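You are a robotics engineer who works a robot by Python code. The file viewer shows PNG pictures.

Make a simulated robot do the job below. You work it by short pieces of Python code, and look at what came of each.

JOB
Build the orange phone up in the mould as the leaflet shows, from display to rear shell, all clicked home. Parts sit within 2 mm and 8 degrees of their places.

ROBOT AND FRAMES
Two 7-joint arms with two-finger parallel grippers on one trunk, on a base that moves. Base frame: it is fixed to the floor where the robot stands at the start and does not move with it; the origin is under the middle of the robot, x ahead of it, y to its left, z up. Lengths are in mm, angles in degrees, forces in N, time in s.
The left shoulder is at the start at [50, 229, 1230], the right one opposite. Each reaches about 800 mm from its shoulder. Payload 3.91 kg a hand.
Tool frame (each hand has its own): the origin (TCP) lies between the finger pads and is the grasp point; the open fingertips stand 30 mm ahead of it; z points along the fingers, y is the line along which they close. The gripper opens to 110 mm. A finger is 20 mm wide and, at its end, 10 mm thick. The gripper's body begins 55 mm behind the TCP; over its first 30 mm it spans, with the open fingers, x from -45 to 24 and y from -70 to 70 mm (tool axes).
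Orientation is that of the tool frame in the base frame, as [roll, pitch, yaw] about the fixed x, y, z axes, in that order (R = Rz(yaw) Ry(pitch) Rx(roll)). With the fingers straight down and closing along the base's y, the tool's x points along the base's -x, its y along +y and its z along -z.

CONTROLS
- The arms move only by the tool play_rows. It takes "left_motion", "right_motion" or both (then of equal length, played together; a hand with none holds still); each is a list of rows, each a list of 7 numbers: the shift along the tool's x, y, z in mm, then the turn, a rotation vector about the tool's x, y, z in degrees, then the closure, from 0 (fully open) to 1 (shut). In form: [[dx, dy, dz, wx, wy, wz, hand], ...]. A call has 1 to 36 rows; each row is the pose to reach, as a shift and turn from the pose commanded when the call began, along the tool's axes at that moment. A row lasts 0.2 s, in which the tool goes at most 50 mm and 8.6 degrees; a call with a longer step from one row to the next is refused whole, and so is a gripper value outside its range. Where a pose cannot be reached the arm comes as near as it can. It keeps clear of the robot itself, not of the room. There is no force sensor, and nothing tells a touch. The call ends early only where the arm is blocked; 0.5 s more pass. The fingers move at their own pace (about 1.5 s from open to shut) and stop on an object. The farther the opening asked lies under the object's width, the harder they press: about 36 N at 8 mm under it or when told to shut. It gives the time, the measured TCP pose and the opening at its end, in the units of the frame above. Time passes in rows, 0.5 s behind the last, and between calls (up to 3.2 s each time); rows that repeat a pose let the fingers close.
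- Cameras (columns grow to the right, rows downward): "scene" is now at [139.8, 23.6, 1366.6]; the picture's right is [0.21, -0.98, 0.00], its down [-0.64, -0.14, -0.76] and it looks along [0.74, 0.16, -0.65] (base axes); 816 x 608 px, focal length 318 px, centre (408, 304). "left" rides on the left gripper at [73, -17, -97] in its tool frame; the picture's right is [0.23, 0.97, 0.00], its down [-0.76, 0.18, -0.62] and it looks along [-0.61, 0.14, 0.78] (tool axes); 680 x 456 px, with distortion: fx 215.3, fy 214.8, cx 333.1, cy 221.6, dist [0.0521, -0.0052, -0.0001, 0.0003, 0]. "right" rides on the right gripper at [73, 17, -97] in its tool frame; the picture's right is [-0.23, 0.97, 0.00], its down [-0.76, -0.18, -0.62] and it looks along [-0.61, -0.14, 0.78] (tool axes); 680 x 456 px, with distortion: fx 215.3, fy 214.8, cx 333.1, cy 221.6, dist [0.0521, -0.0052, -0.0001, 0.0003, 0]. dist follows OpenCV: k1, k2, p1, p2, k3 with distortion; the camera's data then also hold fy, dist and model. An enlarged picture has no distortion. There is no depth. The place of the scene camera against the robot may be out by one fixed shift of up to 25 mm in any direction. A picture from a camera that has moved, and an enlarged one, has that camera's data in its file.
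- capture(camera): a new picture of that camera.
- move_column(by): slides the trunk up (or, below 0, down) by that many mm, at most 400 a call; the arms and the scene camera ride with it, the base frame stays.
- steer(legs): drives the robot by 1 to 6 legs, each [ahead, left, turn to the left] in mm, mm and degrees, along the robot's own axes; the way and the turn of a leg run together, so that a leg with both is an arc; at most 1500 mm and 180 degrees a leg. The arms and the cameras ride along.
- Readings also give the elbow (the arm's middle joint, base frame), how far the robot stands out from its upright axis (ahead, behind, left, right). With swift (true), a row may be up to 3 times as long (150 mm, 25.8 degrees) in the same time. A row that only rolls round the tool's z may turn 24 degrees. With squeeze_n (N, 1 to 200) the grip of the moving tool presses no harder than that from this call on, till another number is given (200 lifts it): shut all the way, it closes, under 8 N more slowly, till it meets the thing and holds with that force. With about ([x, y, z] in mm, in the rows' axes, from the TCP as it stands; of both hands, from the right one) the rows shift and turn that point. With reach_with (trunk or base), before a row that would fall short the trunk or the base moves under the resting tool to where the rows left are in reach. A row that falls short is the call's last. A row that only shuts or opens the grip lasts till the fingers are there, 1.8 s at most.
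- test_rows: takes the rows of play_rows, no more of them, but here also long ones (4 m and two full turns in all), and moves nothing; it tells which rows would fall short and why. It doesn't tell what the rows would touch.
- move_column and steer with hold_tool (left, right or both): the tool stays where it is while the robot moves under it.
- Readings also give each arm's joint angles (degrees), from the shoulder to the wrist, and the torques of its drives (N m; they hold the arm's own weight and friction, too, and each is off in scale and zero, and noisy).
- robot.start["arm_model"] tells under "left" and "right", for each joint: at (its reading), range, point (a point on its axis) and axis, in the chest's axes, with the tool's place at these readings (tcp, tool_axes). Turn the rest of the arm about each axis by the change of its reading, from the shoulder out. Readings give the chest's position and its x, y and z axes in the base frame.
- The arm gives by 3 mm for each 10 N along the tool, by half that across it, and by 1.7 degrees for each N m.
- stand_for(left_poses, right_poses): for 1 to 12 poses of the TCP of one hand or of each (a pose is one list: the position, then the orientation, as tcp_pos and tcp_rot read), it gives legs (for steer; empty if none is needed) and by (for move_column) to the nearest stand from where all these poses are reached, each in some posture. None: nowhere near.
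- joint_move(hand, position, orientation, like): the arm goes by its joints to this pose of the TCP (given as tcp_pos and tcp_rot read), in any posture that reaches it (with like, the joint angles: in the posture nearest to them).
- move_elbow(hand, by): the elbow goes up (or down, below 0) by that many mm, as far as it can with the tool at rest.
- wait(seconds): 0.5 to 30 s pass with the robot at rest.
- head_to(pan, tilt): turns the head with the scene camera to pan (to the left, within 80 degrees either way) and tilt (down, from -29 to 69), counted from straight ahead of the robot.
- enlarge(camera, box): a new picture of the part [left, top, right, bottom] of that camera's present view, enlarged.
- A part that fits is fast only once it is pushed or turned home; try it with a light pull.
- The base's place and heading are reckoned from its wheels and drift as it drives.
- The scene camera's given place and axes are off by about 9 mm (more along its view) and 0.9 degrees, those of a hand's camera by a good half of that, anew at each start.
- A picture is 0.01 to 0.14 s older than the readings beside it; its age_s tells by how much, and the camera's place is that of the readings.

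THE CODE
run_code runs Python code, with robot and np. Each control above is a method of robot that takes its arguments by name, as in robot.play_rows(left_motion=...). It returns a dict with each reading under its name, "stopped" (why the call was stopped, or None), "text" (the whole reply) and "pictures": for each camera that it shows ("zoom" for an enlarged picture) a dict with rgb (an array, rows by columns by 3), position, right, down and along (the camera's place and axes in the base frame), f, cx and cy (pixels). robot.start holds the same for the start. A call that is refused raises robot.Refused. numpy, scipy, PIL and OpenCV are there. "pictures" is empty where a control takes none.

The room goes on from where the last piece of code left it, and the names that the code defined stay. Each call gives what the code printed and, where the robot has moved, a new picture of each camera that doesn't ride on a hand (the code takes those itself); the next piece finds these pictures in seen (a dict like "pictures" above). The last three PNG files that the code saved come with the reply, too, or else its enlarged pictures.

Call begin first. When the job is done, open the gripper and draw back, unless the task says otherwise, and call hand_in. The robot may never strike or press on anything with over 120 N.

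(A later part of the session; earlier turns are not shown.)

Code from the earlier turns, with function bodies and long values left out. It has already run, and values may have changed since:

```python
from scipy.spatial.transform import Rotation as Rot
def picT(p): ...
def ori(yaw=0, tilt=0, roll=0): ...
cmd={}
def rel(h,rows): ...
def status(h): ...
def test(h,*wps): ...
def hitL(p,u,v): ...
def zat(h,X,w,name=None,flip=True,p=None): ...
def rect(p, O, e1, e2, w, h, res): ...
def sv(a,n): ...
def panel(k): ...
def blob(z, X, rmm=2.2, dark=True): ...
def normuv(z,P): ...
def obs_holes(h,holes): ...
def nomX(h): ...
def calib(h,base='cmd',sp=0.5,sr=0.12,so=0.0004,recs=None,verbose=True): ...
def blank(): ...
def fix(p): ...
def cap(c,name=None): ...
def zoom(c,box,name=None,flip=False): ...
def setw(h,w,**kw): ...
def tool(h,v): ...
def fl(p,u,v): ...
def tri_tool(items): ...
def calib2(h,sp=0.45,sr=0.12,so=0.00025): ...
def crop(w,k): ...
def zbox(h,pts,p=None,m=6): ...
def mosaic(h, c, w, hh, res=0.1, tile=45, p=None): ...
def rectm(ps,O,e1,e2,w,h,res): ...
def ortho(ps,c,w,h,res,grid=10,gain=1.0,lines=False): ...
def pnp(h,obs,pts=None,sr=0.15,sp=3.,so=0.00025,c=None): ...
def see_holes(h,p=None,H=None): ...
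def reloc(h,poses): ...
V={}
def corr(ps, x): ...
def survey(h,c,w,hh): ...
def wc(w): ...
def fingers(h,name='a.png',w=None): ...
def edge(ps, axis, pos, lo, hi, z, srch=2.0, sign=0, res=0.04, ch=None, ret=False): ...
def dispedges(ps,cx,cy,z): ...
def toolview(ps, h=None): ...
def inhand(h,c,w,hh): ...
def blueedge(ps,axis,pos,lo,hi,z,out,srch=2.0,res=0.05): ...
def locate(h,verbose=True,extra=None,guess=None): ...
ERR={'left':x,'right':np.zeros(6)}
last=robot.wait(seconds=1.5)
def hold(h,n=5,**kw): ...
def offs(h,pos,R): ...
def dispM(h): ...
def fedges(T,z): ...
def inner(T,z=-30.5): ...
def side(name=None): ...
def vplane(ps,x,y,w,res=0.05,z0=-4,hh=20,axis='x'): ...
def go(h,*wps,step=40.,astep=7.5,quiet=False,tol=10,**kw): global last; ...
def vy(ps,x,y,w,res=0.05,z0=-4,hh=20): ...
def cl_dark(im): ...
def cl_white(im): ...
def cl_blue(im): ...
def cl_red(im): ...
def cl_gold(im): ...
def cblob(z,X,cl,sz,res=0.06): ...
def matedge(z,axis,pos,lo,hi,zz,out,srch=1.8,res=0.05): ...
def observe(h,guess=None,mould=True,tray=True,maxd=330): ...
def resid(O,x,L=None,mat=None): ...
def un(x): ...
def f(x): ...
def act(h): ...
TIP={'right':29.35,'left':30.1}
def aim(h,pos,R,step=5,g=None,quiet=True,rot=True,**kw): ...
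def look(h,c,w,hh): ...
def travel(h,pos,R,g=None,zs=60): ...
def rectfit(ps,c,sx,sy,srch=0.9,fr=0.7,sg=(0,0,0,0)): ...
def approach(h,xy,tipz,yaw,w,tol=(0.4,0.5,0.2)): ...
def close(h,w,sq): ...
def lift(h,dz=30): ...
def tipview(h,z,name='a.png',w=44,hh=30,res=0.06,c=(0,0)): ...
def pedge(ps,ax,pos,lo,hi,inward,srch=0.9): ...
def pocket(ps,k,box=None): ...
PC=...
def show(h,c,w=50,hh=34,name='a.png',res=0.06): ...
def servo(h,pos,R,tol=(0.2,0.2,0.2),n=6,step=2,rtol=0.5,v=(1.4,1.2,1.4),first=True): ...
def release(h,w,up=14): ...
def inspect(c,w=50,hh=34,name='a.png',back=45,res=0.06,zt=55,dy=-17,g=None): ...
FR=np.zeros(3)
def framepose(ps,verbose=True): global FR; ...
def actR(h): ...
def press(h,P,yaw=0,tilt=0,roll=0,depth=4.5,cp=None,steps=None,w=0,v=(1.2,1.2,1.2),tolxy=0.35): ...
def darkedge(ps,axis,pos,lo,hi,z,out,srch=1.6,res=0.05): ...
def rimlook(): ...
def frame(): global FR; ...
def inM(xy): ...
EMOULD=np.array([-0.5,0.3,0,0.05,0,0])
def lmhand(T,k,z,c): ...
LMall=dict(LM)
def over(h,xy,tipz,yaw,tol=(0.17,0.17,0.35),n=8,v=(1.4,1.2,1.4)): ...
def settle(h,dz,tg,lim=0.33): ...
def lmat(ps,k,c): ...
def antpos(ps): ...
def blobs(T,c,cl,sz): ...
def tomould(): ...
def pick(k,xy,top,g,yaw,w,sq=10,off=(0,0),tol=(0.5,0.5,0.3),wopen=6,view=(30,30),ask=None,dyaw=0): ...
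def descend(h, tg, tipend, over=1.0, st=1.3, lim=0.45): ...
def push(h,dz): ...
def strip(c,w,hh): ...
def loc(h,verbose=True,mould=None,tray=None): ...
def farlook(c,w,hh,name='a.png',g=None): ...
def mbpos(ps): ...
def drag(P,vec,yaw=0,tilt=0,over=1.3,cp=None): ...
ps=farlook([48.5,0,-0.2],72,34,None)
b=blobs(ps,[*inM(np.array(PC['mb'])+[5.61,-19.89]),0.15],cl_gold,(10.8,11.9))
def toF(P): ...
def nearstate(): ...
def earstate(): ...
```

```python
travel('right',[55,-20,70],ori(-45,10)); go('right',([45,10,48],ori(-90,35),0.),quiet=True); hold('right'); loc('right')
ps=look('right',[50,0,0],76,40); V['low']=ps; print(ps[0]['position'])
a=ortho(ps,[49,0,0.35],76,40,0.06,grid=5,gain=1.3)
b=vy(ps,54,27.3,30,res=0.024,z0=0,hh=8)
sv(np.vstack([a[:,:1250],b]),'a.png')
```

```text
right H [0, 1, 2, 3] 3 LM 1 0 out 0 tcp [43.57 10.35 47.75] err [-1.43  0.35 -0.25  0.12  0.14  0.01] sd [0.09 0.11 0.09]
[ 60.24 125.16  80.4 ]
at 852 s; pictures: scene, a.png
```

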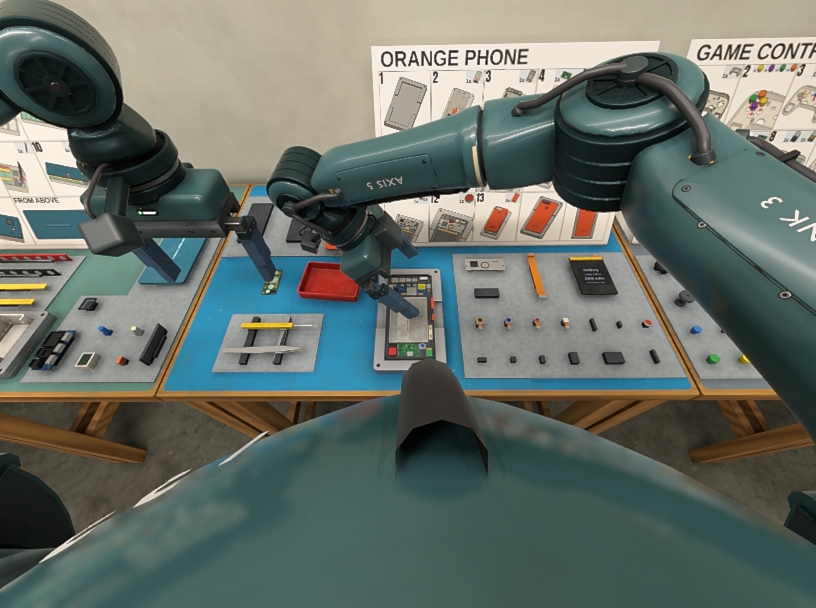

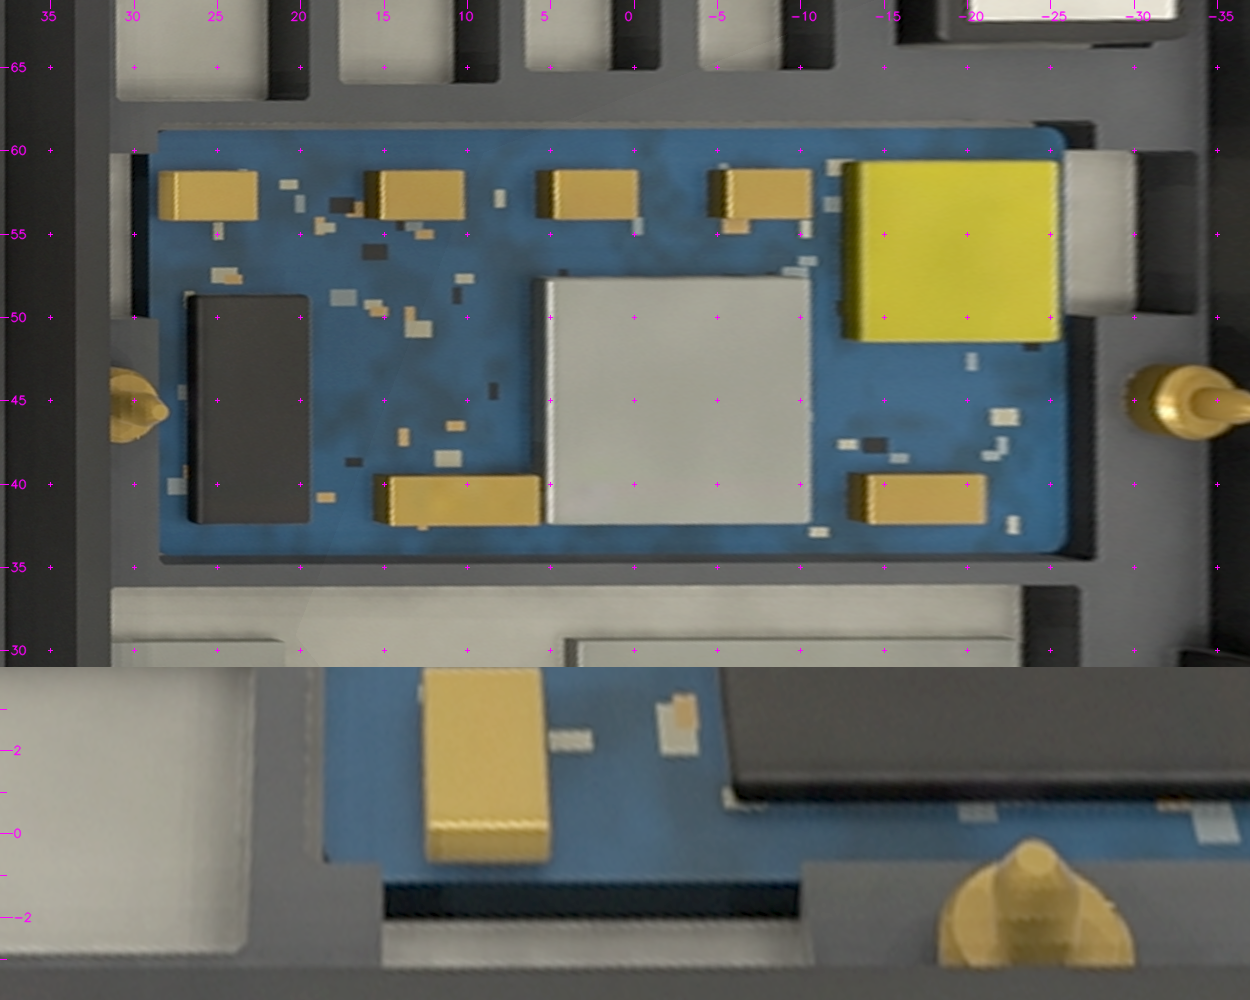

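```python
go('right',([50,-10,65],ori(-45,5)),quiet=True); ERR['right']=EMOULD.copy()
MBY=np.array(PC['mb'])+[5.61,-19.89]
def mbstate():
    ps=farlook([54,-19,0.25],24,22,None); b=blobs(ps,[*inM(MBY),0.25],cl_gold,(10.8,11.9)); frame(); print('mb',toF(b[0])-MBY)
mbstate()
press('right',[48.5,15.5,0.3],0,0,steps=[1.0,3,6],v=(1.2,-1.2,1.2)); mbstate()
press('right',[48.5,-15.5,0.3],0,0,steps=[1.0,3,6],v=(1.2,1.2,1.2)); mbstate(); blank()
```

```text
right H [2, 3] 5 LM 1 3 out 0 tcp [103.5  -25.96  57.33] err [-1.5   0.54 -0.67 -0.06  0.02  0.  ] sd [0.17 0.11 0.1 ]
frame [ 0.25 -0.22  0.16] nx 4 ny 8 res 0.03
mb [-0.16 -0.28]
servo [ 0.09  0.47  0.65 -0.1 ] [ 0.17  0.43  0.71 -0.12] [-0.07  0.11 -0.35 -0.1 ] err [-0.81  0.5  -0.56]
  over 1.0 contact [48.42 15.64  0.37] tq [12.35, -0.44, 6.5]
  over 3 contact [48.43 15.65  0.23] tq [11.35, -0.94, 4.89]
  over 6 contact [48.48 15.67  0.11] tq [9.13, -1.03, 3.09]
right H [2, 3] 8 LM 1 3 out 0 tcp [103.64 -25.39  57.15] err [-1.36  1.11 -0.85  0.09  0.18 -0.11] sd [0.18 0.11 0.1 ]
frame [ 0.29 -0.2   0.16] nx 2 ny 6 res 0.04
mb [-0.35 -0.22]
servo [-0.48  0.29  0.13 -0.12] [-0.21 -0.11  0.08 -0.12] err [-1.55  0.57 -0.57]
  over 1.0 contact [ 48.33 -15.54   0.41] tq [12.33, -0.78, 6.42]
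  over 3 contact [ 48.34 -15.54   0.24] tq [10.85, -0.91, 5.23]
  over 6 contact [ 48.38 -15.51   0.15] tq [8.45, -1.14, 3.06]
right H [2, 3] 8 LM 1 3 out 0 tcp [102.99 -26.18  57.6 ] err [-2.01  0.32 -0.4   0.07  0.21 -0.12] sd [0.18 0.11 0.1 ]
frame [ 0.29 -0.2   0.16] nx 2 ny 6 res 0.04
mb [-0.38 -0.21]
at 898 s; pictures: scene, n.png
```

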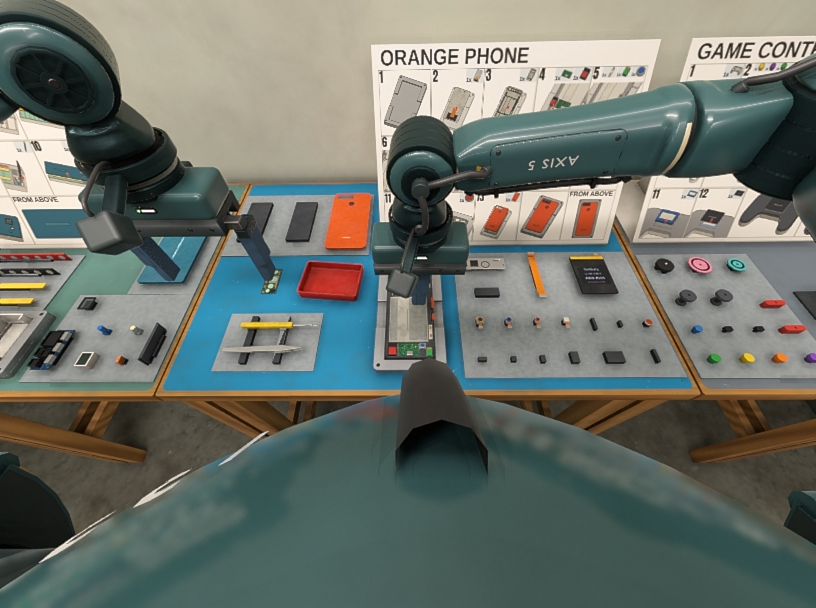

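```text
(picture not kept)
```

```python
def jac(h,r=None):
    r=r or last; m=robot.start['arm_model'][h]; q=np.radians(np.array(r[h+'_joint angles'])-np.array(m['at']))
    pts=np.array(m['point'],float); ax=np.array(m['axis'],float); tcp=np.array(m['tcp'],float)
    for i in range(7):
        Rm=Rot.from_rotvec(ax[i]/np.linalg.norm(ax[i])*q[i]).as_matrix(); o=pts[i].copy()
        pts[i+1:]=(pts[i+1:]-o)@Rm.T+o; ax[i+1:]=ax[i+1:]@Rm.T; tcp=Rm@(tcp-o)+o
    return np.array([np.cross(ax[i],tcp-[0,0,30]-pts[i]) for i in range(7)])/1000
drag([48.3,0,0.35],[0.9,1.0]); mbstate()
h='right'; T=np.array([48.5,0,0.3+29.35]); travel(h,T+[0,0,12]-ERR[h][:3],ori(0),1.0,zs=55); hold(h,3); loc(h,verbose=False)
servo(h,T+[0,0,2],ori(0),tol=(0.4,0.4,0.5),n=3); c0=cmd[h][0].copy(); e0=ERR[h].copy(); t0=np.array(last['right_joint torques']); J=jac(h); print(J[:,2])
for dz in (1,4,8,11.5):
    go(h,(c0-[0,0,2+dz],None,None,0.8),(None,),quiet=True,tol=14); 
    if dz>11: hold(h,15,tol=14)
    loc(h,verbose=False); dt=np.array(last['right_joint torques'])-t0
    print(dz,act(h)-[0,0,29.35],'F',np.linalg.lstsq(J,-dt,rcond=None)[0])
go(h,(c0,None,None,1.5),(c0+[0,0,12],None,None,5),quiet=True); ERR[h]=e0
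mbstate(); blank()
```

```text
servo [-0.29 -0.49  0.22 -0.12] err [-1.32  0.37 -0.72]
 touch [48.11 -0.4   0.39]
 dragged [48.51  0.3   0.32]
right H [2, 3] 8 LM 1 3 out 0 tcp [103.38 -26.06  57.44] err [-1.62  0.44 -0.56  0.07  0.19 -0.12] sd [0.18 0.11 0.1 ]
frame [ 0.34 -0.07  0.05] nx 2 ny 6 res 0.05
mb [0.12 0.39]
servo [-0.13 -0.15  0.68 -0.12] [ 0.82 -0.14 -0.35 -0.11] [-0.18  0.15  0.01 -0.11] err [-1.06  0.13 -0.45]
[ 0.38 -0.    0.31 -0.    0.   -0.    0.  ]
1 [48.31  0.14  0.39] F [ 0.53 -0.51  0.96]
4 [48.3   0.14  0.21] F [-1.32 -2.31  9.68]
8 [48.35  0.16  0.16] F [-1.9  -3.57 17.62]
11.5 [48.39  0.17  0.01] F [-2.17 -3.49 22.21]
right H [2, 3] 8 LM 1 3 out 0 tcp [103.43 -26.3   58.07] err [-1.57  0.2   0.07  0.09  0.19 -0.1 ] sd [0.18 0.11 0.1 ]
frame [ 0.37 -0.02  0.02] nx 2 ny 6 res 0.04
mb [-0.05  0.37]
at 934 s; pictures: scene, n.png
```

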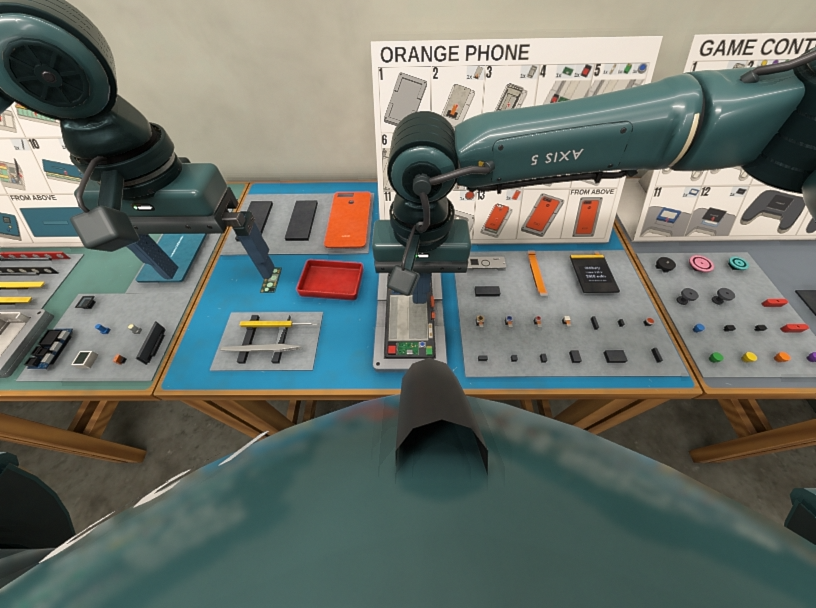

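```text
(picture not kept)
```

```python
def mbrel():
    ps=look('right',[45,27,0],16,60)
    fy=pedge(ps,'y',31.55+FR[1],20,31,-1,1.3)-31.55; fx=pedge(ps,'x',33.59+FR[0],21,29,-1,1.3)-33.59
    by=edge(ps,'y',28.15+fy,52,58,-0.55,0.9,1,ch=[1,0,-1])-28.15
    b=blobs(ps,[57.5+fx,25.2+fy,0.3],cl_gold,(3.0,5.0))
    print('  frame',round(fx,2),round(fy,2),'board-frame y',round(by-fy,2),'conn',None if b is None else b[0][:2]-[fx,fy]); return by-fy
T=np.array([48.5,0,0.35+29.35]); travel(h,T+[0,0,12]-ERR[h][:3],ori(0),1.0,zs=55); hold(h,3); loc(h,verbose=False)
servo(h,T+[0,0,2],ori(0),tol=(0.5,0.5,0.5),n=3); c0=cmd[h][0].copy(); e0=ERR[h].copy(); mbrel()
go(h,(c0-[0,0,3.2],None,None,0.8),(None,),quiet=True); loc(h,verbose=False); d=mbrel()
for i in range(14):
    if abs(d)<0.15: break
    go(h,(cmd[h][0]-[0,0.25*np.sign(d),0],),(None,),quiet=True); loc(h,verbose=False); print(act(h)); d=mbrel()
blank()
```

```text
servo [ 0.7  -0.52  0.12 -0.12] [ 0.68  0.52  0.19 -0.11] [-0.19  0.21 -0.04 -0.12] err [-0.96  0.63 -0.33]
  frame 0.32 -0.52 board-frame y 0.79 conn [57.2  26.02]
  frame 0.28 -0.57 board-frame y 0.8 conn [57.14 26.06]
[48.25  0.1  29.72]
  frame 0.28 -0.56 board-frame y 0.79 conn [57.13 26.03]
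[48.22 -0.4  29.72]
  frame 0.26 -1.07 board-frame y 0.8 conn [57.13 26.07]
[48.21 -0.46 29.72]
  frame 0.26 -1.09 board-frame y 0.78 conn [57.12 26.06]
[48.21 -0.5  29.72]
  frame 0.26 -1.09 board-frame y 0.77 conn [57.13 26.02]
[48.21 -0.53 29.72]
  frame 0.27 -1.12 board-frame y 0.78 conn [57.1  26.02]
[48.2  -0.56 29.72]
  frame 0.26 -1.14 board-frame y 0.78 conn [57.12 26.02]
[48.18 -0.87 29.74]
  frame 0.26 -1.2 board-frame y 0.59 conn [57.12 25.73]
[48.17 -1.05 29.73]
  frame 0.27 -1.19 board-frame y 0.41 conn [57.08 25.57]
[48.18 -1.08 29.72]
  frame 0.27 -1.19 board-frame y 0.39 conn [57.06 25.54]
[48.16 -1.36 29.74]
  frame 0.27 -1.19 board-frame y 0.12 conn [57.05 25.27]
at 948 s; pictures: scene, n.png
```

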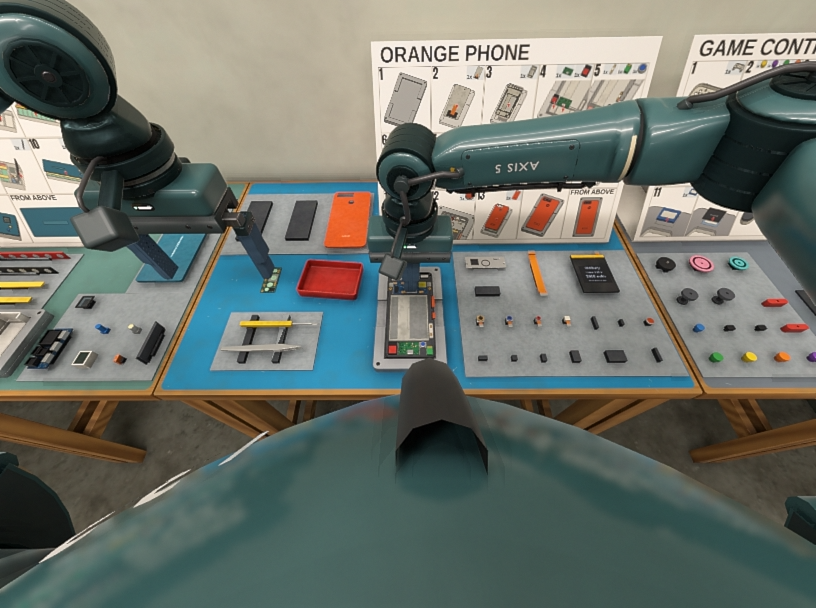

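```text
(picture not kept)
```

```python
for i in range(20):
    if abs(d-0.45)<0.13: break
    go(h,(cmd[h][0]-[0,0.22*np.sign(d-0.45),0],),(None,),quiet=True); loc(h,verbose=False); d=mbrel()
c1=cmd[h][0].copy()
for dz in (2,5):
    go(h,(c1-[0,0,dz],None,None,0.8),(None,),(None,),(None,),quiet=True,tol=14); loc(h,verbose=False); print(act(h)); d=mbrel()
go(h,(c1,None,None,1.5),quiet=True); loc(h,verbose=False); d=mbrel()
go(h,(c1+[0,0,4],None,None,1.5),(c1+[0,0,15],None,None,5),quiet=True); ERR[h]=e0.copy(); mbstate(); blank()
```

```text
frame 0.26 -1.19 board-frame y 0.07 conn [57.04 25.22]
  frame 0.26 -1.2 board-frame y 0.07 conn [57.05 25.23]
  frame 0.26 -1.2 board-frame y 0.07 conn [57.03 25.23]
  frame 0.24 -1.21 board-frame y 0.08 conn [57.03 25.24]
  frame 0.23 -1.2 board-frame y 0.08 conn [57.05 25.24]
  frame 0.23 -1.2 board-frame y 0.07 conn [57.03 25.23]
  frame 0.22 -1.08 board-frame y 0.16 conn [57.06 25.33]
  frame 0.22 -0.88 board-frame y 0.17 conn [57.04 25.34]
  frame 0.21 -0.89 board-frame y 0.2 conn [57.04 25.36]
  frame 0.21 -0.89 board-frame y 0.21 conn [57.04 25.38]
  frame 0.23 -0.56 board-frame y 0.26 conn [57.07 25.42]
  frame 0.23 -0.55 board-frame y 0.27 conn [57.06 25.42]
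  frame 0.23 -0.55 board-frame y 0.44 conn [57.1 25.6]
[48.25  0.05 29.59]
  frame 0.26 -0.56 board-frame y 0.74 conn [57.11 25.93]
[48.23 -0.01 29.48]
  frame 0.28 -0.56 board-frame y 0.76 conn [57.12 25.96]
  frame 0.23 -0.54 board-frame y 0.76 conn [57.15 25.96]
right H [2, 3] 8 LM 1 3 out 0 tcp [102.8  -26.36  58.13] err [-2.2   0.14  0.13  0.08  0.19 -0.12] sd [0.18 0.11 0.1 ]
frame [ 0.33  0.01 -0.01] nx 2 ny 6 res 0.02
mb [-0.   0.4]
at 964 s; pictures: scene, n.png
```

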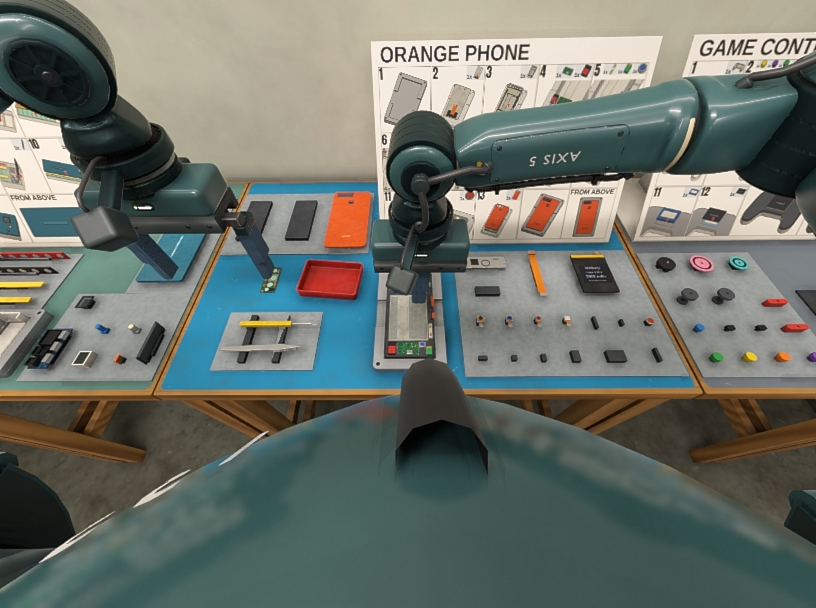

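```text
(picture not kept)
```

```python
import io, contextlib
def mbq():
    with contextlib.redirect_stdout(io.StringIO()): return mbrel()
def land(over=1.0):
    servo(h,T+[0,0,2],ori(0),tol=(0.6,0.6,0.5),n=3); c0=cmd[h][0].copy(); e0=ERR[h].copy()
    go(h,(c0-[0,0,2+over],None,None,0.8),(None,),quiet=True); loc(h,verbose=False); return c0,e0,mbq()
travel(h,T+[0,0,12]-ERR[h][:3],ori(0),1.0,zs=55); hold(h,3); loc(h,verbose=False)
for attempt in range(4):
    c0,e0,d=land(); print('landed',d)
    if abs(d-0.44)<0.14:
        c1=cmd[h][0].copy()
        for dz in (2,5.5):
            go(h,(c1-[0,0,dz],None,None,0.8),(None,),(None,),quiet=True,tol=14); loc(h,verbose=False); d=mbq(); print(' pressed',dz,d)
        go(h,(c0,None,None,1.5),quiet=True); ERR[h]=e0.copy(); break
    s0=np.sign(d-0.44)
    for i in range(20):
        if (d-0.44)*s0<0.1: break
        go(h,(cmd[h][0]-[0,0.2*s0,0],),(None,),quiet=True); loc(h,verbose=False); d=mbq()
    print(' slid to',d)
    p=act(h); go(h,(np.r_[p[:2]-e0[:2],cmd[h][0][2]+1.5],None,None,5),(np.r_[p[:2]-e0[:2],cmd[h][0][2]+3.5],None,None,5),quiet=True); ERR[h]=e0.copy(); loc(h,verbose=False); print(' lifted',mbq())
go(h,(cmd[h][0]+[0,0,12],None,None,5),quiet=True); mbstate(); blank()
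```

```text
servo [ 0.7  -0.55  0.01 -0.12] [-0.22 -0.13 -0.25 -0.12] err [-1.07  0.72 -0.22]
landed 0.7890034453883388
 slid to 0.4638834284972795
 lifted 0.10466110850467558
servo [ 0.27  0.22  0.98 -0.12] [-0.39 -0.07 -0.48 -0.12] err [-1.4   0.92 -0.73]
landed 0.0804075722302926
 slid to 0.5146208450257674
 lifted 0.47990162900677547
servo [-0.26  0.27  0.19 -0.11] err [-0.84  1.16 -0.7 ]
landed 0.45688785814303046
 pressed 2 0.5123960772290488
 pressed 5.5 0.4362599719474751
right H [2, 3] 8 LM 1 3 out 0 tcp [104.16 -25.85  57.65] err [-0.84  0.65 -0.35  0.1   0.17 -0.11] sd [0.18 0.11 0.11]
frame [ 0.35 -0.45 -0.02] nx 2 ny 6 res 0.04
mb [ 0.02 -0.05]
at 996 s; pictures: scene, n.png
```

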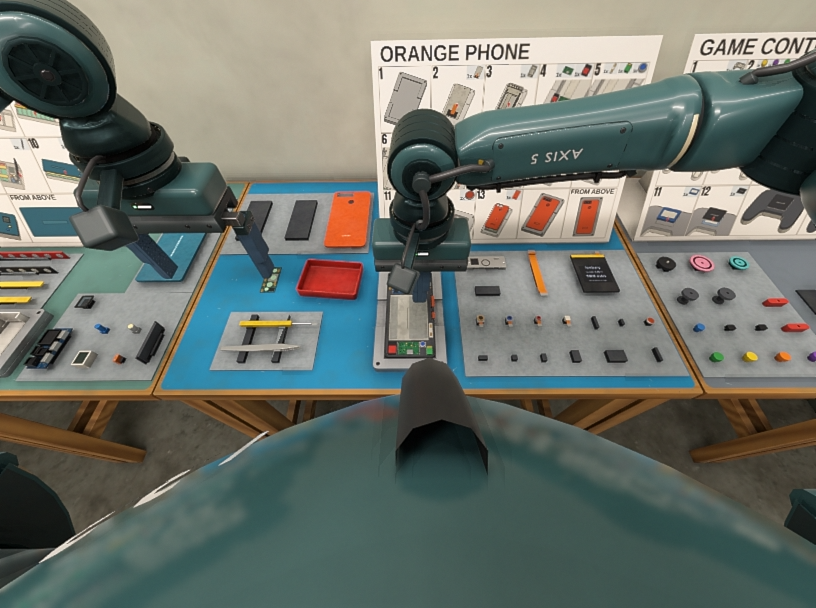

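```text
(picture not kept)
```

```python
drag([48.5,-1,0.35],[0,2.5]); mbstate(); blank()
```

```text
servo [-0.07  0.29 -0.37 -0.11] err [-1.2   0.8  -0.48]
 touch [48.31 -0.65  0.38]
 dragged [48.37  0.28  0.25]
right H [2, 3] 8 LM 1 3 out 0 tcp [103.03 -25.99  58.17] err [-1.97  0.51  0.17  0.07  0.2  -0.11] sd [0.18 0.11 0.1 ]
frame [ 0.38  0.02 -0.  ] nx 2 ny 6 res 0.02
mb [0.1  0.36]
at 1010 s; pictures: scene, n.png
```

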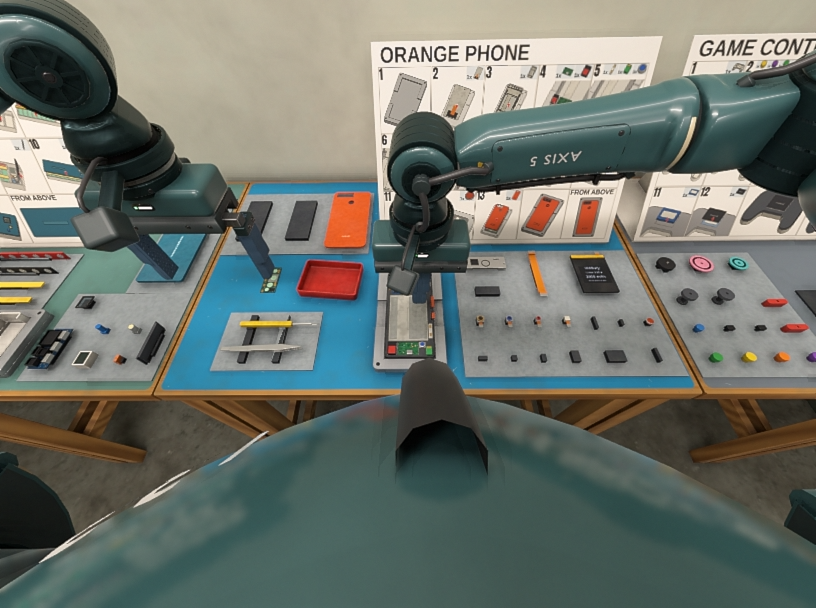

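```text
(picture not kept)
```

```python
travel(h,T+[0,0,12]-ERR[h][:3],ori(0),1.0,zs=55); hold(h,3); loc(h,verbose=False)
servo(h,T+[0,0,2],ori(0),tol=(0.4,0.4,0.5),n=3); c0=cmd[h][0].copy(); e0=ERR[h].copy(); t0=np.array(last['right_joint torques']); J=jac(h)
try:
    for dz in (1,8,12,15.5):
        go(h,(c0-[0,0,2+dz],None,None,0.8),(None,),quiet=True,tol=18); loc(h,verbose=False); dt=np.array(last['right_joint torques'])-t0
        print(dz,act(h)-[0,0,29.35],'F',np.linalg.lstsq(J,-dt,rcond=None)[0],round(mbq(),2))
    go(h,(c0,None,None,1.5),(c0+[0,0,12],None,None,5),quiet=True); ERR[h]=e0; mbstate()
except RuntimeError as e: print(e)
blank()
```

```text
servo [ 0.43 -0.09  0.23 -0.12] [-0.02  0.07 -0.06 -0.12] err [-1.02  0.63 -0.51]
1 [48.44  0.05  0.37] F [-0.12 -1.19  2.7 ] 0.79
8 [48.41  0.18  0.1 ] F [-2.1  -3.68 18.49] 0.76
12 [48.45  0.04  0.13] F [-2.16 -4.24 22.96] 0.79
15.5 [48.46  0.07 -0.06] F [-3.44 -5.83 32.22] 0.8
right H [2, 3] 7 LM 1 3 out 0 tcp [103.03 -26.66  56.45] err [-1.97 -0.16 -1.55  0.07  0.18 -0.11] sd [0.18 0.1  0.1 ]
frame [ 0.39  0.01 -0.01] nx 2 ny 6 res 0.02
mb [0.   0.38]
at 1030 s; pictures: scene, n.png
```

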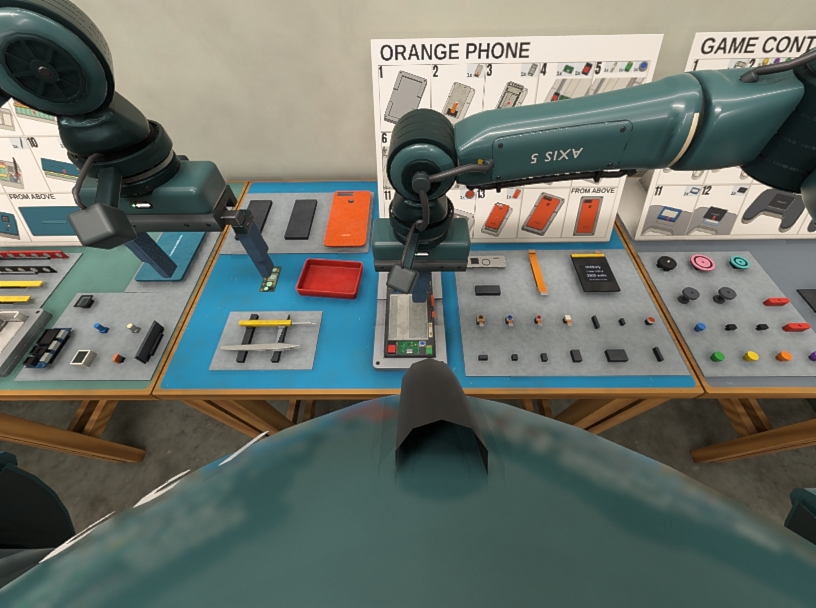

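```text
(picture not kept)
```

```python
def centre_mb():
    travel(h,T+[0,0,12]-ERR[h][:3],ori(0),1.0,zs=55); hold(h,3); loc(h,verbose=False)
    for attempt in range(5):
        c0,e0,d=land(); s0=np.sign(d-0.44)
        for i in range(20):
            if (d-0.44)*s0<0.14: break
            go(h,(cmd[h][0]-[0,0.2*s0,0],),(None,),quiet=True); loc(h,verbose=False); d=mbq()
        p=act(h); go(h,(np.r_[p[:2]-e0[:2],cmd[h][0][2]+1.5],None,None,5),(np.r_[p[:2]-e0[:2],cmd[h][0][2]+3.5],None,None,5),quiet=True); ERR[h]=e0.copy(); loc(h,verbose=False); d=mbq(); print(' lifted',d)
        if abs(d-0.44)<0.17: break
    go(h,(cmd[h][0]+[0,0,12],None,None,5),quiet=True)
drag([-60.3,23.3,2.8],[0,-2.5]); frame(); nearstate()
drag([-61.3,-24,2.8],[0,2.5]); frame(); nearstate()
drag([-47.5,-15.5,1.4],[0,-2.5]); frame(); nearstate()
centre_mb(); mbstate(); blank()
```

```text
servo [-0.08  0.32 -0.58 -0.14] [ 0.41 -0.04  0.11 -0.14] err [-0.58  0.99 -1.55]
 touch [-59.72  23.14   2.94]
 dragged [-59.87  22.35   2.9 ]
frame [ 0.27 -0.61  0.09] nx 2 ny 5 res 0.01
{'spk': array([-0.04, -0.  ]), 'vib': array([ 0.  , -0.08]), 'jack': array([-0.  , -0.12]), 'usb': array([-65.91,   0.35])}
servo [ 0.62  0.14 -0.17 -0.12] [-0.35  0.15  0.28 -0.11] err [-1.07  1.45 -1.21]
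 touch [-61.57 -23.96   3.1 ]
 dragged [-61.59 -22.17   2.99]
frame [ 0.32 -0.09 -0.09] nx 2 ny 6 res 0.03
{'spk': array([-0.04,  0.06]), 'vib': array([-0.02, -0.03]), 'jack': array([-0.06, -0.06]), 'usb': array([-65.95,   0.41])}
servo [ 0.77  0.32  0.11 -0.14] [-0.18 -0.03  0.13 -0.13] err [-0.67  1.52 -0.96]
 touch [-47.54 -15.6    1.64]
 dragged [-47.8  -16.97   1.79]
frame [ 0.26 -0.68  0.01] nx 2 ny 5 res 0.01
{'spk': array([-0.03,  0.  ]), 'vib': array([ 0.01, -0.09]), 'jack': array([-0.  , -0.12]), 'usb': array([-65.92,   0.35])}
servo [ 0.14 -0.56  0.   -0.11] err [-0.89  0.7  -0.9 ]
 lifted 0.3559082644684928
right H [2, 3] 8 LM 1 3 out 0 tcp [102.85 -25.55  56.62] err [-2.15  0.95 -1.38  0.09  0.17 -0.11] sd [0.18 0.1  0.1 ]
frame [ 0.33 -0.72 -0.02] nx 2 ny 5 res 0.02
mb [-0.21 -0.18]
at 1083 s; pictures: scene, n.png
```

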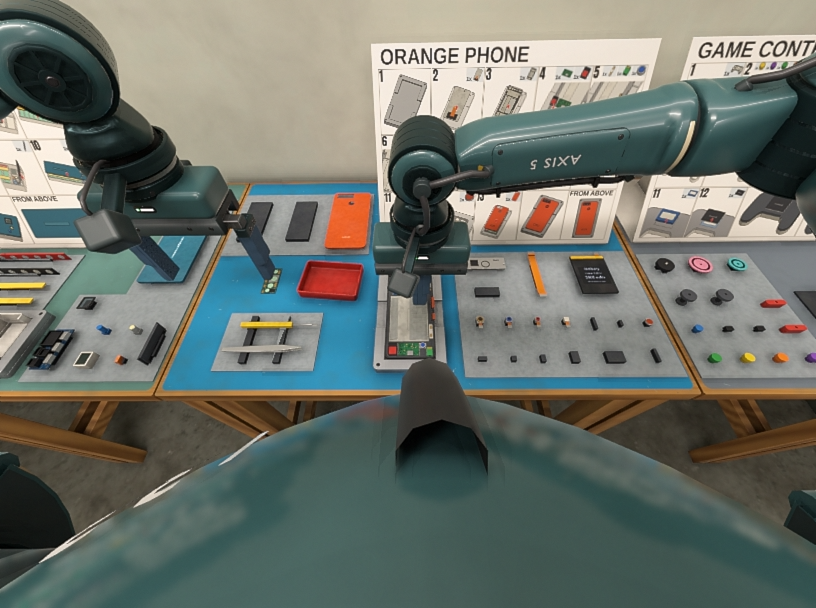

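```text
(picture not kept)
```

```python
T_,zt,ex=pick('camW',(-12.95,-238.68),1.35,1.2,0,7.3,off=(-4.5,0),view=(20,30),tol=(0.4,0.5,0.3))
```

```text
servo [-0.35  0.01 -0.27 -0.11] err [-2.29  2.67 -1.15]
right H [] 0 LM 4 7 out 0 tcp [ -17.82 -238.66   29.23] err [-2.31  2.68 -1.14  0.08  0.07 -0.25] sd [0.1  0.08 0.06]
width 6.7 6.7 top in hand -27.88 g 1.47 expected [ 4.85 -0.01]
at 1093 s; pictures: scene, a.png
```

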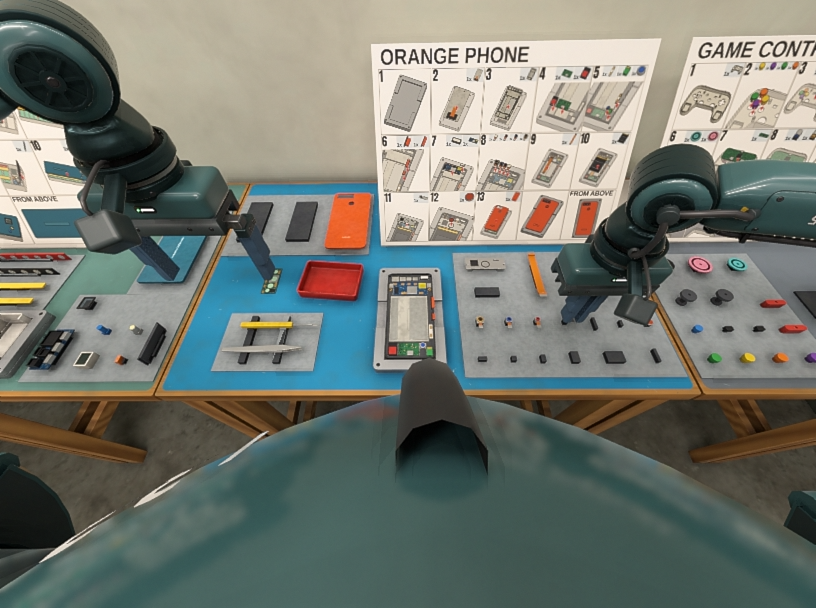

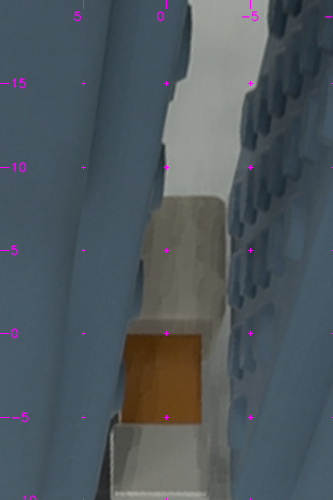

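```python
tomould(); tg=inM(PC['camW'])-[4.68,0.08]; print(tg)
over('right',tg,4.6,0,tol=(0.15,0.15,0.6),v=(-1.4,1.2,1.4)); loc('right')
tz=descend('right',tg,1.8,over=0.8)
ps=show('right',[65,-8,act('right')[2]-28.0],22,28)
```

```text
frame [ 0.36 -0.73 -0.02] nx 1 ny 5 res 0.01
[64.33 -8.93]
servo [ 0.41 -0.31  0.21 -0.09] [-0.05 -0.09  0.54 -0.08] err [-1.48  0.66 -0.58]
right H [3] 7 LM 3 3 out 0 tcp [64.28 -9.02 34.49] err [-1.48  0.66 -0.59  0.08 -0.14 -0.13] sd [0.1  0.06 0.06]
  off [-0.04 -0.14] tip 4.09 lag 0.25
  off [-0.07 -0.06] tip 2.43 lag -0.11
  off [-0.09 -0.02] tip 1.76 lag 0.52
  off [-0.08  0.01] tip 1.72 lag 0.72
at 1105 s; pictures: scene, a.png
```

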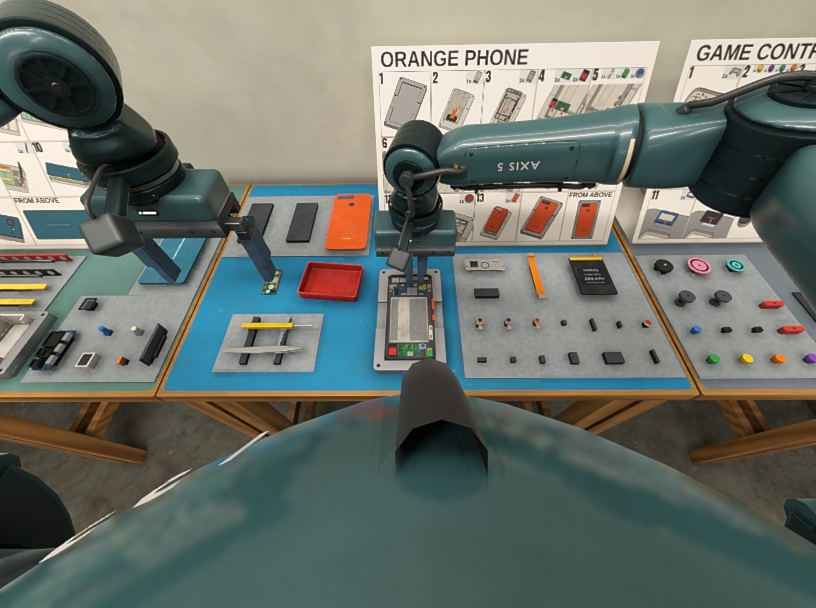

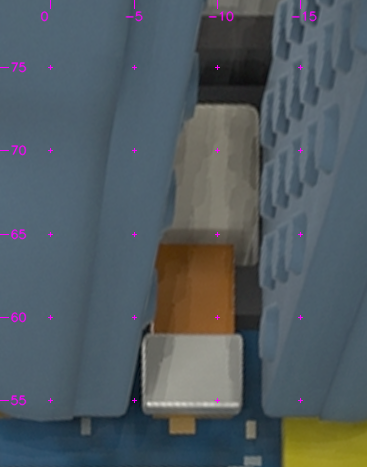

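```python
def camstate(k,w,name=None,top=2.9):
    c=inM(PC[k]); ps=farlook([c[0]-4,c[1],top],24,28,name)
    if k=='camW': o=[edge(ps,'x',c[0]+w/2,c[1]-2,c[1]+2,top,0.9,-1)-w/2,(edge(ps,'y',c[1]+w/2,c[0]-2,c[0]+2,top,0.9,-1)+edge(ps,'y',c[1]-w/2,c[0]-2,c[0]+2,top,0.9,1))/2]
    else:
        b=blobs(ps,[*c,4.25],cl_dark,LMall[k][2]); o=b[0][:2] if b else [np.nan,np.nan]
    cy=(edge(ps,'y',c[1]+2.85,c[0]-12.8,c[0]-10,1.4,0.9,-1,ch=[1,0,0])+edge(ps,'y',c[1]-2.85,c[0]-12.8,c[0]-10,1.4,0.9,1,ch=[1,0,0]))/2
    psm=look('right',[54,-19,0.25],24,22); b=blobs(psm,[*inM(MBY),0.25],cl_gold,(10.8,11.9))
    frame(); print(k,'body',toF(o)-PC[k],'plug y',round(toF([c[0]-11.4,cy])[1]-PC[k][1],2),'mb',toF(b[0])-MBY if b else None)
release('right',11.5); setw('right',0); camstate('camW',7.3)
c=inM(PC['camW'])
press('right',[c[0]-5.3,c[1],2.9],0,0,steps=[0.8,3,6],v=(-1.2,1.2,1.2)); camstate('camW',7.3)
press('right',[c[0]-15.8,c[1],1.4],0,0,steps=[0.8,3,5],v=(-1.2,1.2,1.2)); camstate('camW',7.3)
drag([c[0]-5.5,c[1]-1,2.9],[0,2.5]); camstate('camW',7.3,'a.png')
```

```text
opened 11.5
right H [2, 3] 9 LM 1 3 out 0 tcp [103.93 -20.96  56.56] err [-1.07  0.46 -1.44 -0.02  0.05 -0.06] sd [0.16 0.1  0.1 ]
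frame [ 0.34 -0.73 -0.04] nx 2 ny 5 res 0.02
camW body [0.32 0.12] plug y 0.11 mb [-0.18 -0.13]
servo [ 0.47  0.48 -0.42 -0.06] [-0.17  0.46 -0.01 -0.06] [-0.3  -0.5  -0.01 -0.04] [ 0.66 -0.12  0.33 -0.05] err [-1.04  0.65 -0.83]
  over 0.8 contact [64.29 -9.15  3.14] tq [13.6, -0.52, 6.66]
  over 3 contact [64.18 -9.13  3.13] tq [11.42, -0.86, 5.19]
  over 6 contact [64.21 -9.05  2.98] tq [8.99, -1.15, 3.5]
right H [2, 3] 9 LM 1 3 out 0 tcp [103.17 -20.97  57.08] err [-1.83  0.47 -0.92 -0.03  0.03 -0.06] sd [0.16 0.1  0.1 ]
frame [ 0.34 -0.69 -0.01] nx 2 ny 5 res 0.01
camW body [0.02 0.08] plug y 0.07 mb [-0.17 -0.13]
servo [ 0.3  -0.48  0.02 -0.06] [ 0.21  0.12  0.03 -0.05] err [-1.32  0.82 -0.94]
  over 0.8 contact [53.32 -8.85  1.6 ] tq [12.71, -0.34, 6.49]
  over 3 contact [53.31 -8.84  1.31] tq [10.76, -1.2, 5.09]
  over 5 contact [53.31 -8.84  1.23] tq [9.7, -0.94, 3.72]
right H [2, 3] 9 LM 1 3 out 0 tcp [103.56 -20.72  56.16] err [-1.44  0.68 -1.84 -0.03  0.05 -0.06] sd [0.15 0.1  0.1 ]
frame [ 0.32 -0.67 -0.01] nx 2 ny 5 res 0.01
camW body [0.04 0.08] plug y 0.06 mb [-0.15 -0.11]
servo [ 0.61 -0.17  0.09 -0.06] [-0.47 -0.12  0.47 -0.05] err [-1.55  0.64 -0.31]
 touch [ 63.02 -10.02   3.24]
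 dragged [63.19 -8.17  3.23]
right H [2, 3] 9 LM 1 3 out 0 tcp [103.59 -21.1   57.48] err [-1.41  0.29 -0.52 -0.04  0.06 -0.06] sd [0.16 0.1  0.1 ]
frame [ 0.35 -0.01 -0.  ] nx 2 ny 6 res 0.01
camW body [0.03 0.08] plug y 0.05 mb [-0.14 -0.1 ]
at 1163 s; pictures: scene, a.png
```

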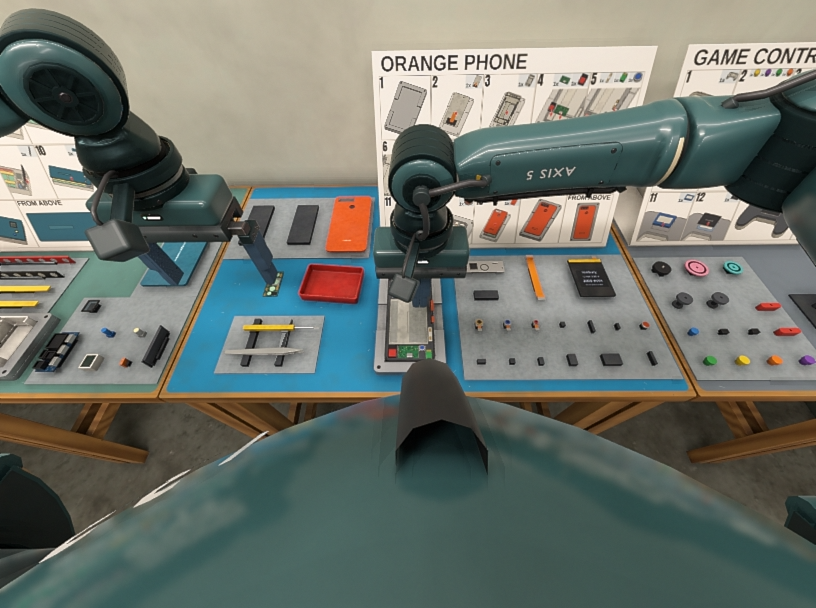

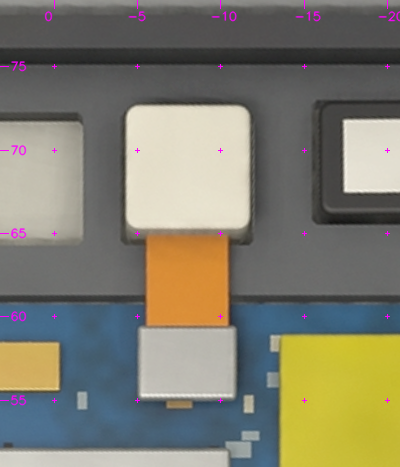

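```python
T_,zt,ex=pick('camR',(-12.9,-194.95),1.35,1.1,0,7.2,off=(-4.5,0),view=(20,30),tol=(0.4,0.5,0.25))
sv(ortho(T_,[round(ex[0]),0,zt+1.3],16,20,0.04,grid=5,gain=1.6),'a.png')
```

```text
servo [-0.06 -0.59 -0.42 -0.06] [-0.46  0.02 -0.35 -0.05] [ 0.26  0.1   0.35 -0.05] [ 0.11  0.18 -0.42 -0.04] [-0.23 -0.27  0.24 -0.05] err [-2.07  1.74 -0.89]
right H [2] 1 LM 4 7 out 0 tcp [ -17.64 -195.2    29.86] err [-2.07  1.75 -0.87  0.03 -0.09 -0.11] sd [0.05 0.06 0.07]
width 6.8 6.8 top in hand -28.49 g 0.86 expected [4.73 0.27]
at 1178 s; pictures: scene, a.png
```

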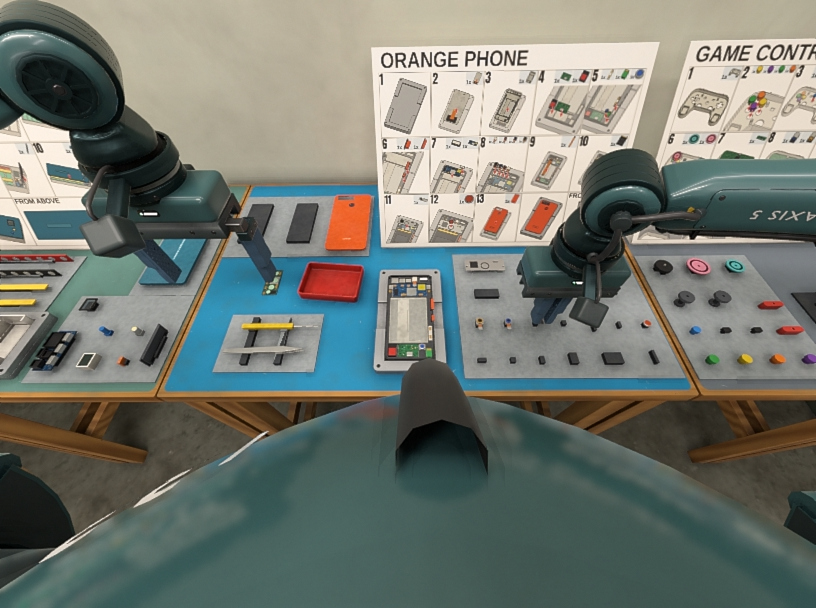

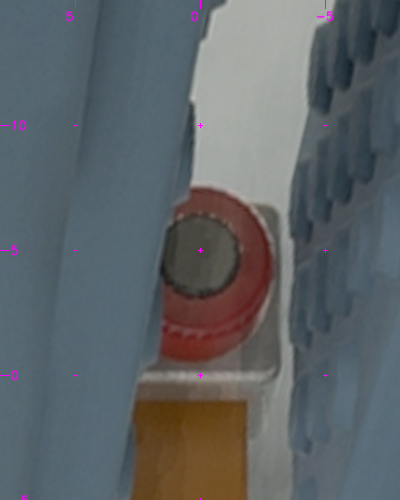

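```python
tomould(); tg=inM(PC['camR'])-[4.78,0.07]; print(tg)
over('right',tg,5.0,0,tol=(0.15,0.15,0.6),v=(-1.4,1.2,1.4)); loc('right')
tz=descend('right',tg,3.25,over=0.4)
if tz<3.5:
    release('right',11.3); setw('right',0); camstate('camR',7.2,'a.png')
else: ps=show('right',[65,2,act('right')[2]-28.5],22,28)
```

```text
frame [ 0.36 -0.01 -0.  ] nx 1 ny 6 res 0.01
[64.23  2.25]
servo [ 0.32  0.01  0.44 -0.05] [ 0.27  0.09  0.48 -0.05] [ 0.23  0.1  -0.51 -0.05] [ 0.22  0.13 -0.42 -0.05] [-0.42 -0.01  0.35 -0.04] [-0.    0.02  0.43 -0.05] err [-1.61  0.97 -0.15]
right H [2, 3] 7 LM 2 4 out 0 tcp [64.24  2.26 34.77] err [-1.6   0.97 -0.16  0.04 -0.04 -0.08] sd [0.12 0.06 0.08]
  off [-0.03 -0.08] tip 3.67 lag -0.45
  off [-0.05 -0.1 ] tip 3.45 lag 0.6
opened 10.8
right H [2, 3] 9 LM 1 3 out 0 tcp [103.47 -15.54  57.3 ] err [-1.53  0.3  -0.7  -0.05  0.08 -0.08] sd [0.16 0.1  0.11]
frame [ 0.32 -0.74 -0.03] nx 2 ny 5 res 0.02
camR body [ 0.22 -0.03] plug y 0.0 mb [-0.17 -0.3 ]
at 1204 s; pictures: scene, a.png
```

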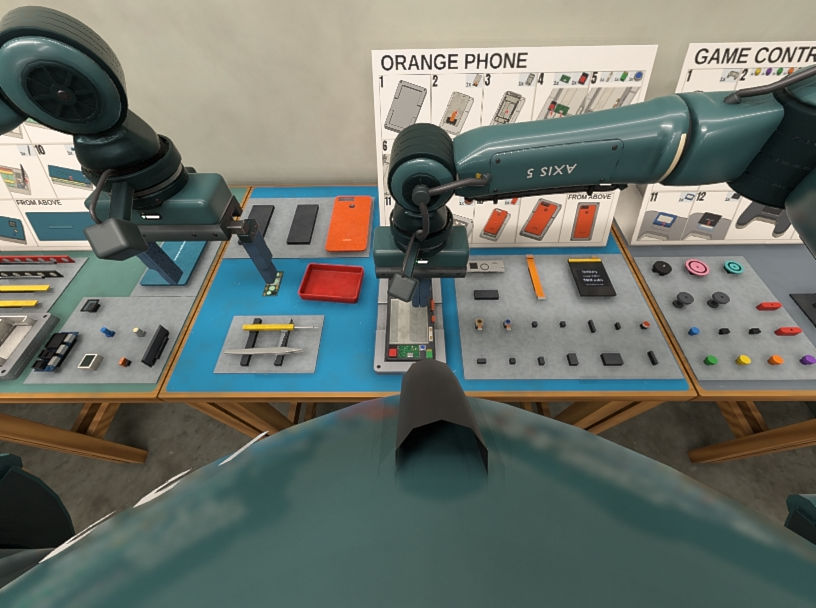

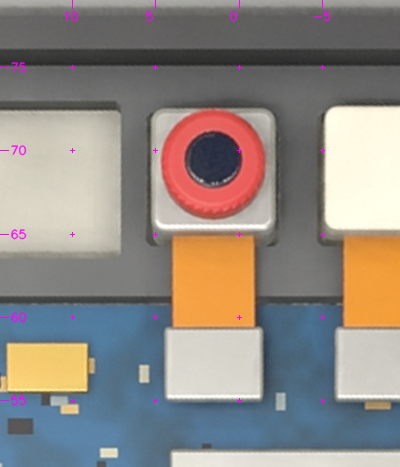

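```python
def presscam(k,w,dy=0):
    c=inM(PC[k])
    press('right',[c[0]-4,c[1]+dy,4.4],0,0,steps=[0.8,3,6],v=(-1.2,1.2,1.2),tolxy=0.7); camstate(k,w)
    c=inM(PC[k]); press('right',[c[0]-16.5-(w-7.2)/2,c[1]+(5 if k!='camY' else -3),1.5],0,0,steps=[0.8,5],v=(-1.2,1.2,1.2),tolxy=0.7)
    s=1 if FR[1]<-0.35 else -1
    drag([c[0]-4,c[1]+dy-s,4.4],[0,2.5*s]); camstate(k,w)
presscam('camR',7.2)
T_,zt,ex=pick('camB',(-12.9,-151.19),1.35,0.9,0,8.7,off=(-3.5,0),view=(20,30),tol=(0.5,0.5,0.2))
sv(ortho(T_,[round(ex[0]),0,zt+1.3],16,20,0.04,grid=5,gain=1.6),'a.png')
```

```text
servo [ 0.1  -0.74 -0.   -0.06] [-0.86  0.34 -0.26 -0.05] [ 0.23  0.27 -0.27 -0.06] err [-1.39  0.53 -1.05]
  over 0.8 contact [65.23  1.81  4.49] tq [13.04, -0.66, 6.46]
  over 3 contact [65.22  1.83  4.46] tq [10.8, -1.14, 5.12]
  over 6 contact [65.28  1.91  4.26] tq [9.01, -1.24, 3.27]
right H [2, 3] 9 LM 1 3 out 0 tcp [102.77 -15.69  57.49] err [-2.23  0.53 -0.51 -0.02  0.06 -0.07] sd [0.16 0.1  0.11]
frame [ 0.31 -0.73 -0.02] nx 2 ny 5 res 0.01
camR body [0.24 0.02] plug y 0.01 mb [-0.16 -0.28]
servo [ 0.54 -0.05 -0.1  -0.06] err [-1.04  0.64 -0.87]
  over 0.8 contact [52.93  6.62  1.62] tq [13.36, -1.11, 6.4]
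  over 5 contact [52.91  6.56  1.4 ] tq [9.53, -1.18, 3.67]
servo [ 0.08 -0.09  0.16 -0.04] err [-1.1   0.24 -0.79]
 touch [65.04  0.42  4.82]
 dragged [65.11  2.01  4.85]
right H [2, 3] 9 LM 1 3 out 0 tcp [103.72 -15.47  57.54] err [-1.28  0.75 -0.46 -0.03  0.06 -0.07] sd [0.16 0.1  0.11]
frame [ 0.26 -0.19  0.14] nx 2 ny 6 res 0.05
camR body [0.23 0.05] plug y -0.0 mb [-0.16 -0.26]
servo [ 0.05  0.02  0.28 -0.03] [-0.3   0.15 -0.02 -0.03] err [-1.08  1.44 -0.32]
right H [] 1 LM 2 8 out 0 tcp [ -16.71 -151.01   29.74] err [-1.08  1.47 -0.36  0.01 -0.01 -0.09] sd [0.12 0.07 0.14]
width 7.9 7.9 top in hand -28.43 g 0.92 expected [ 3.8  -0.15]
at 1254 s; pictures: scene, a.png
```

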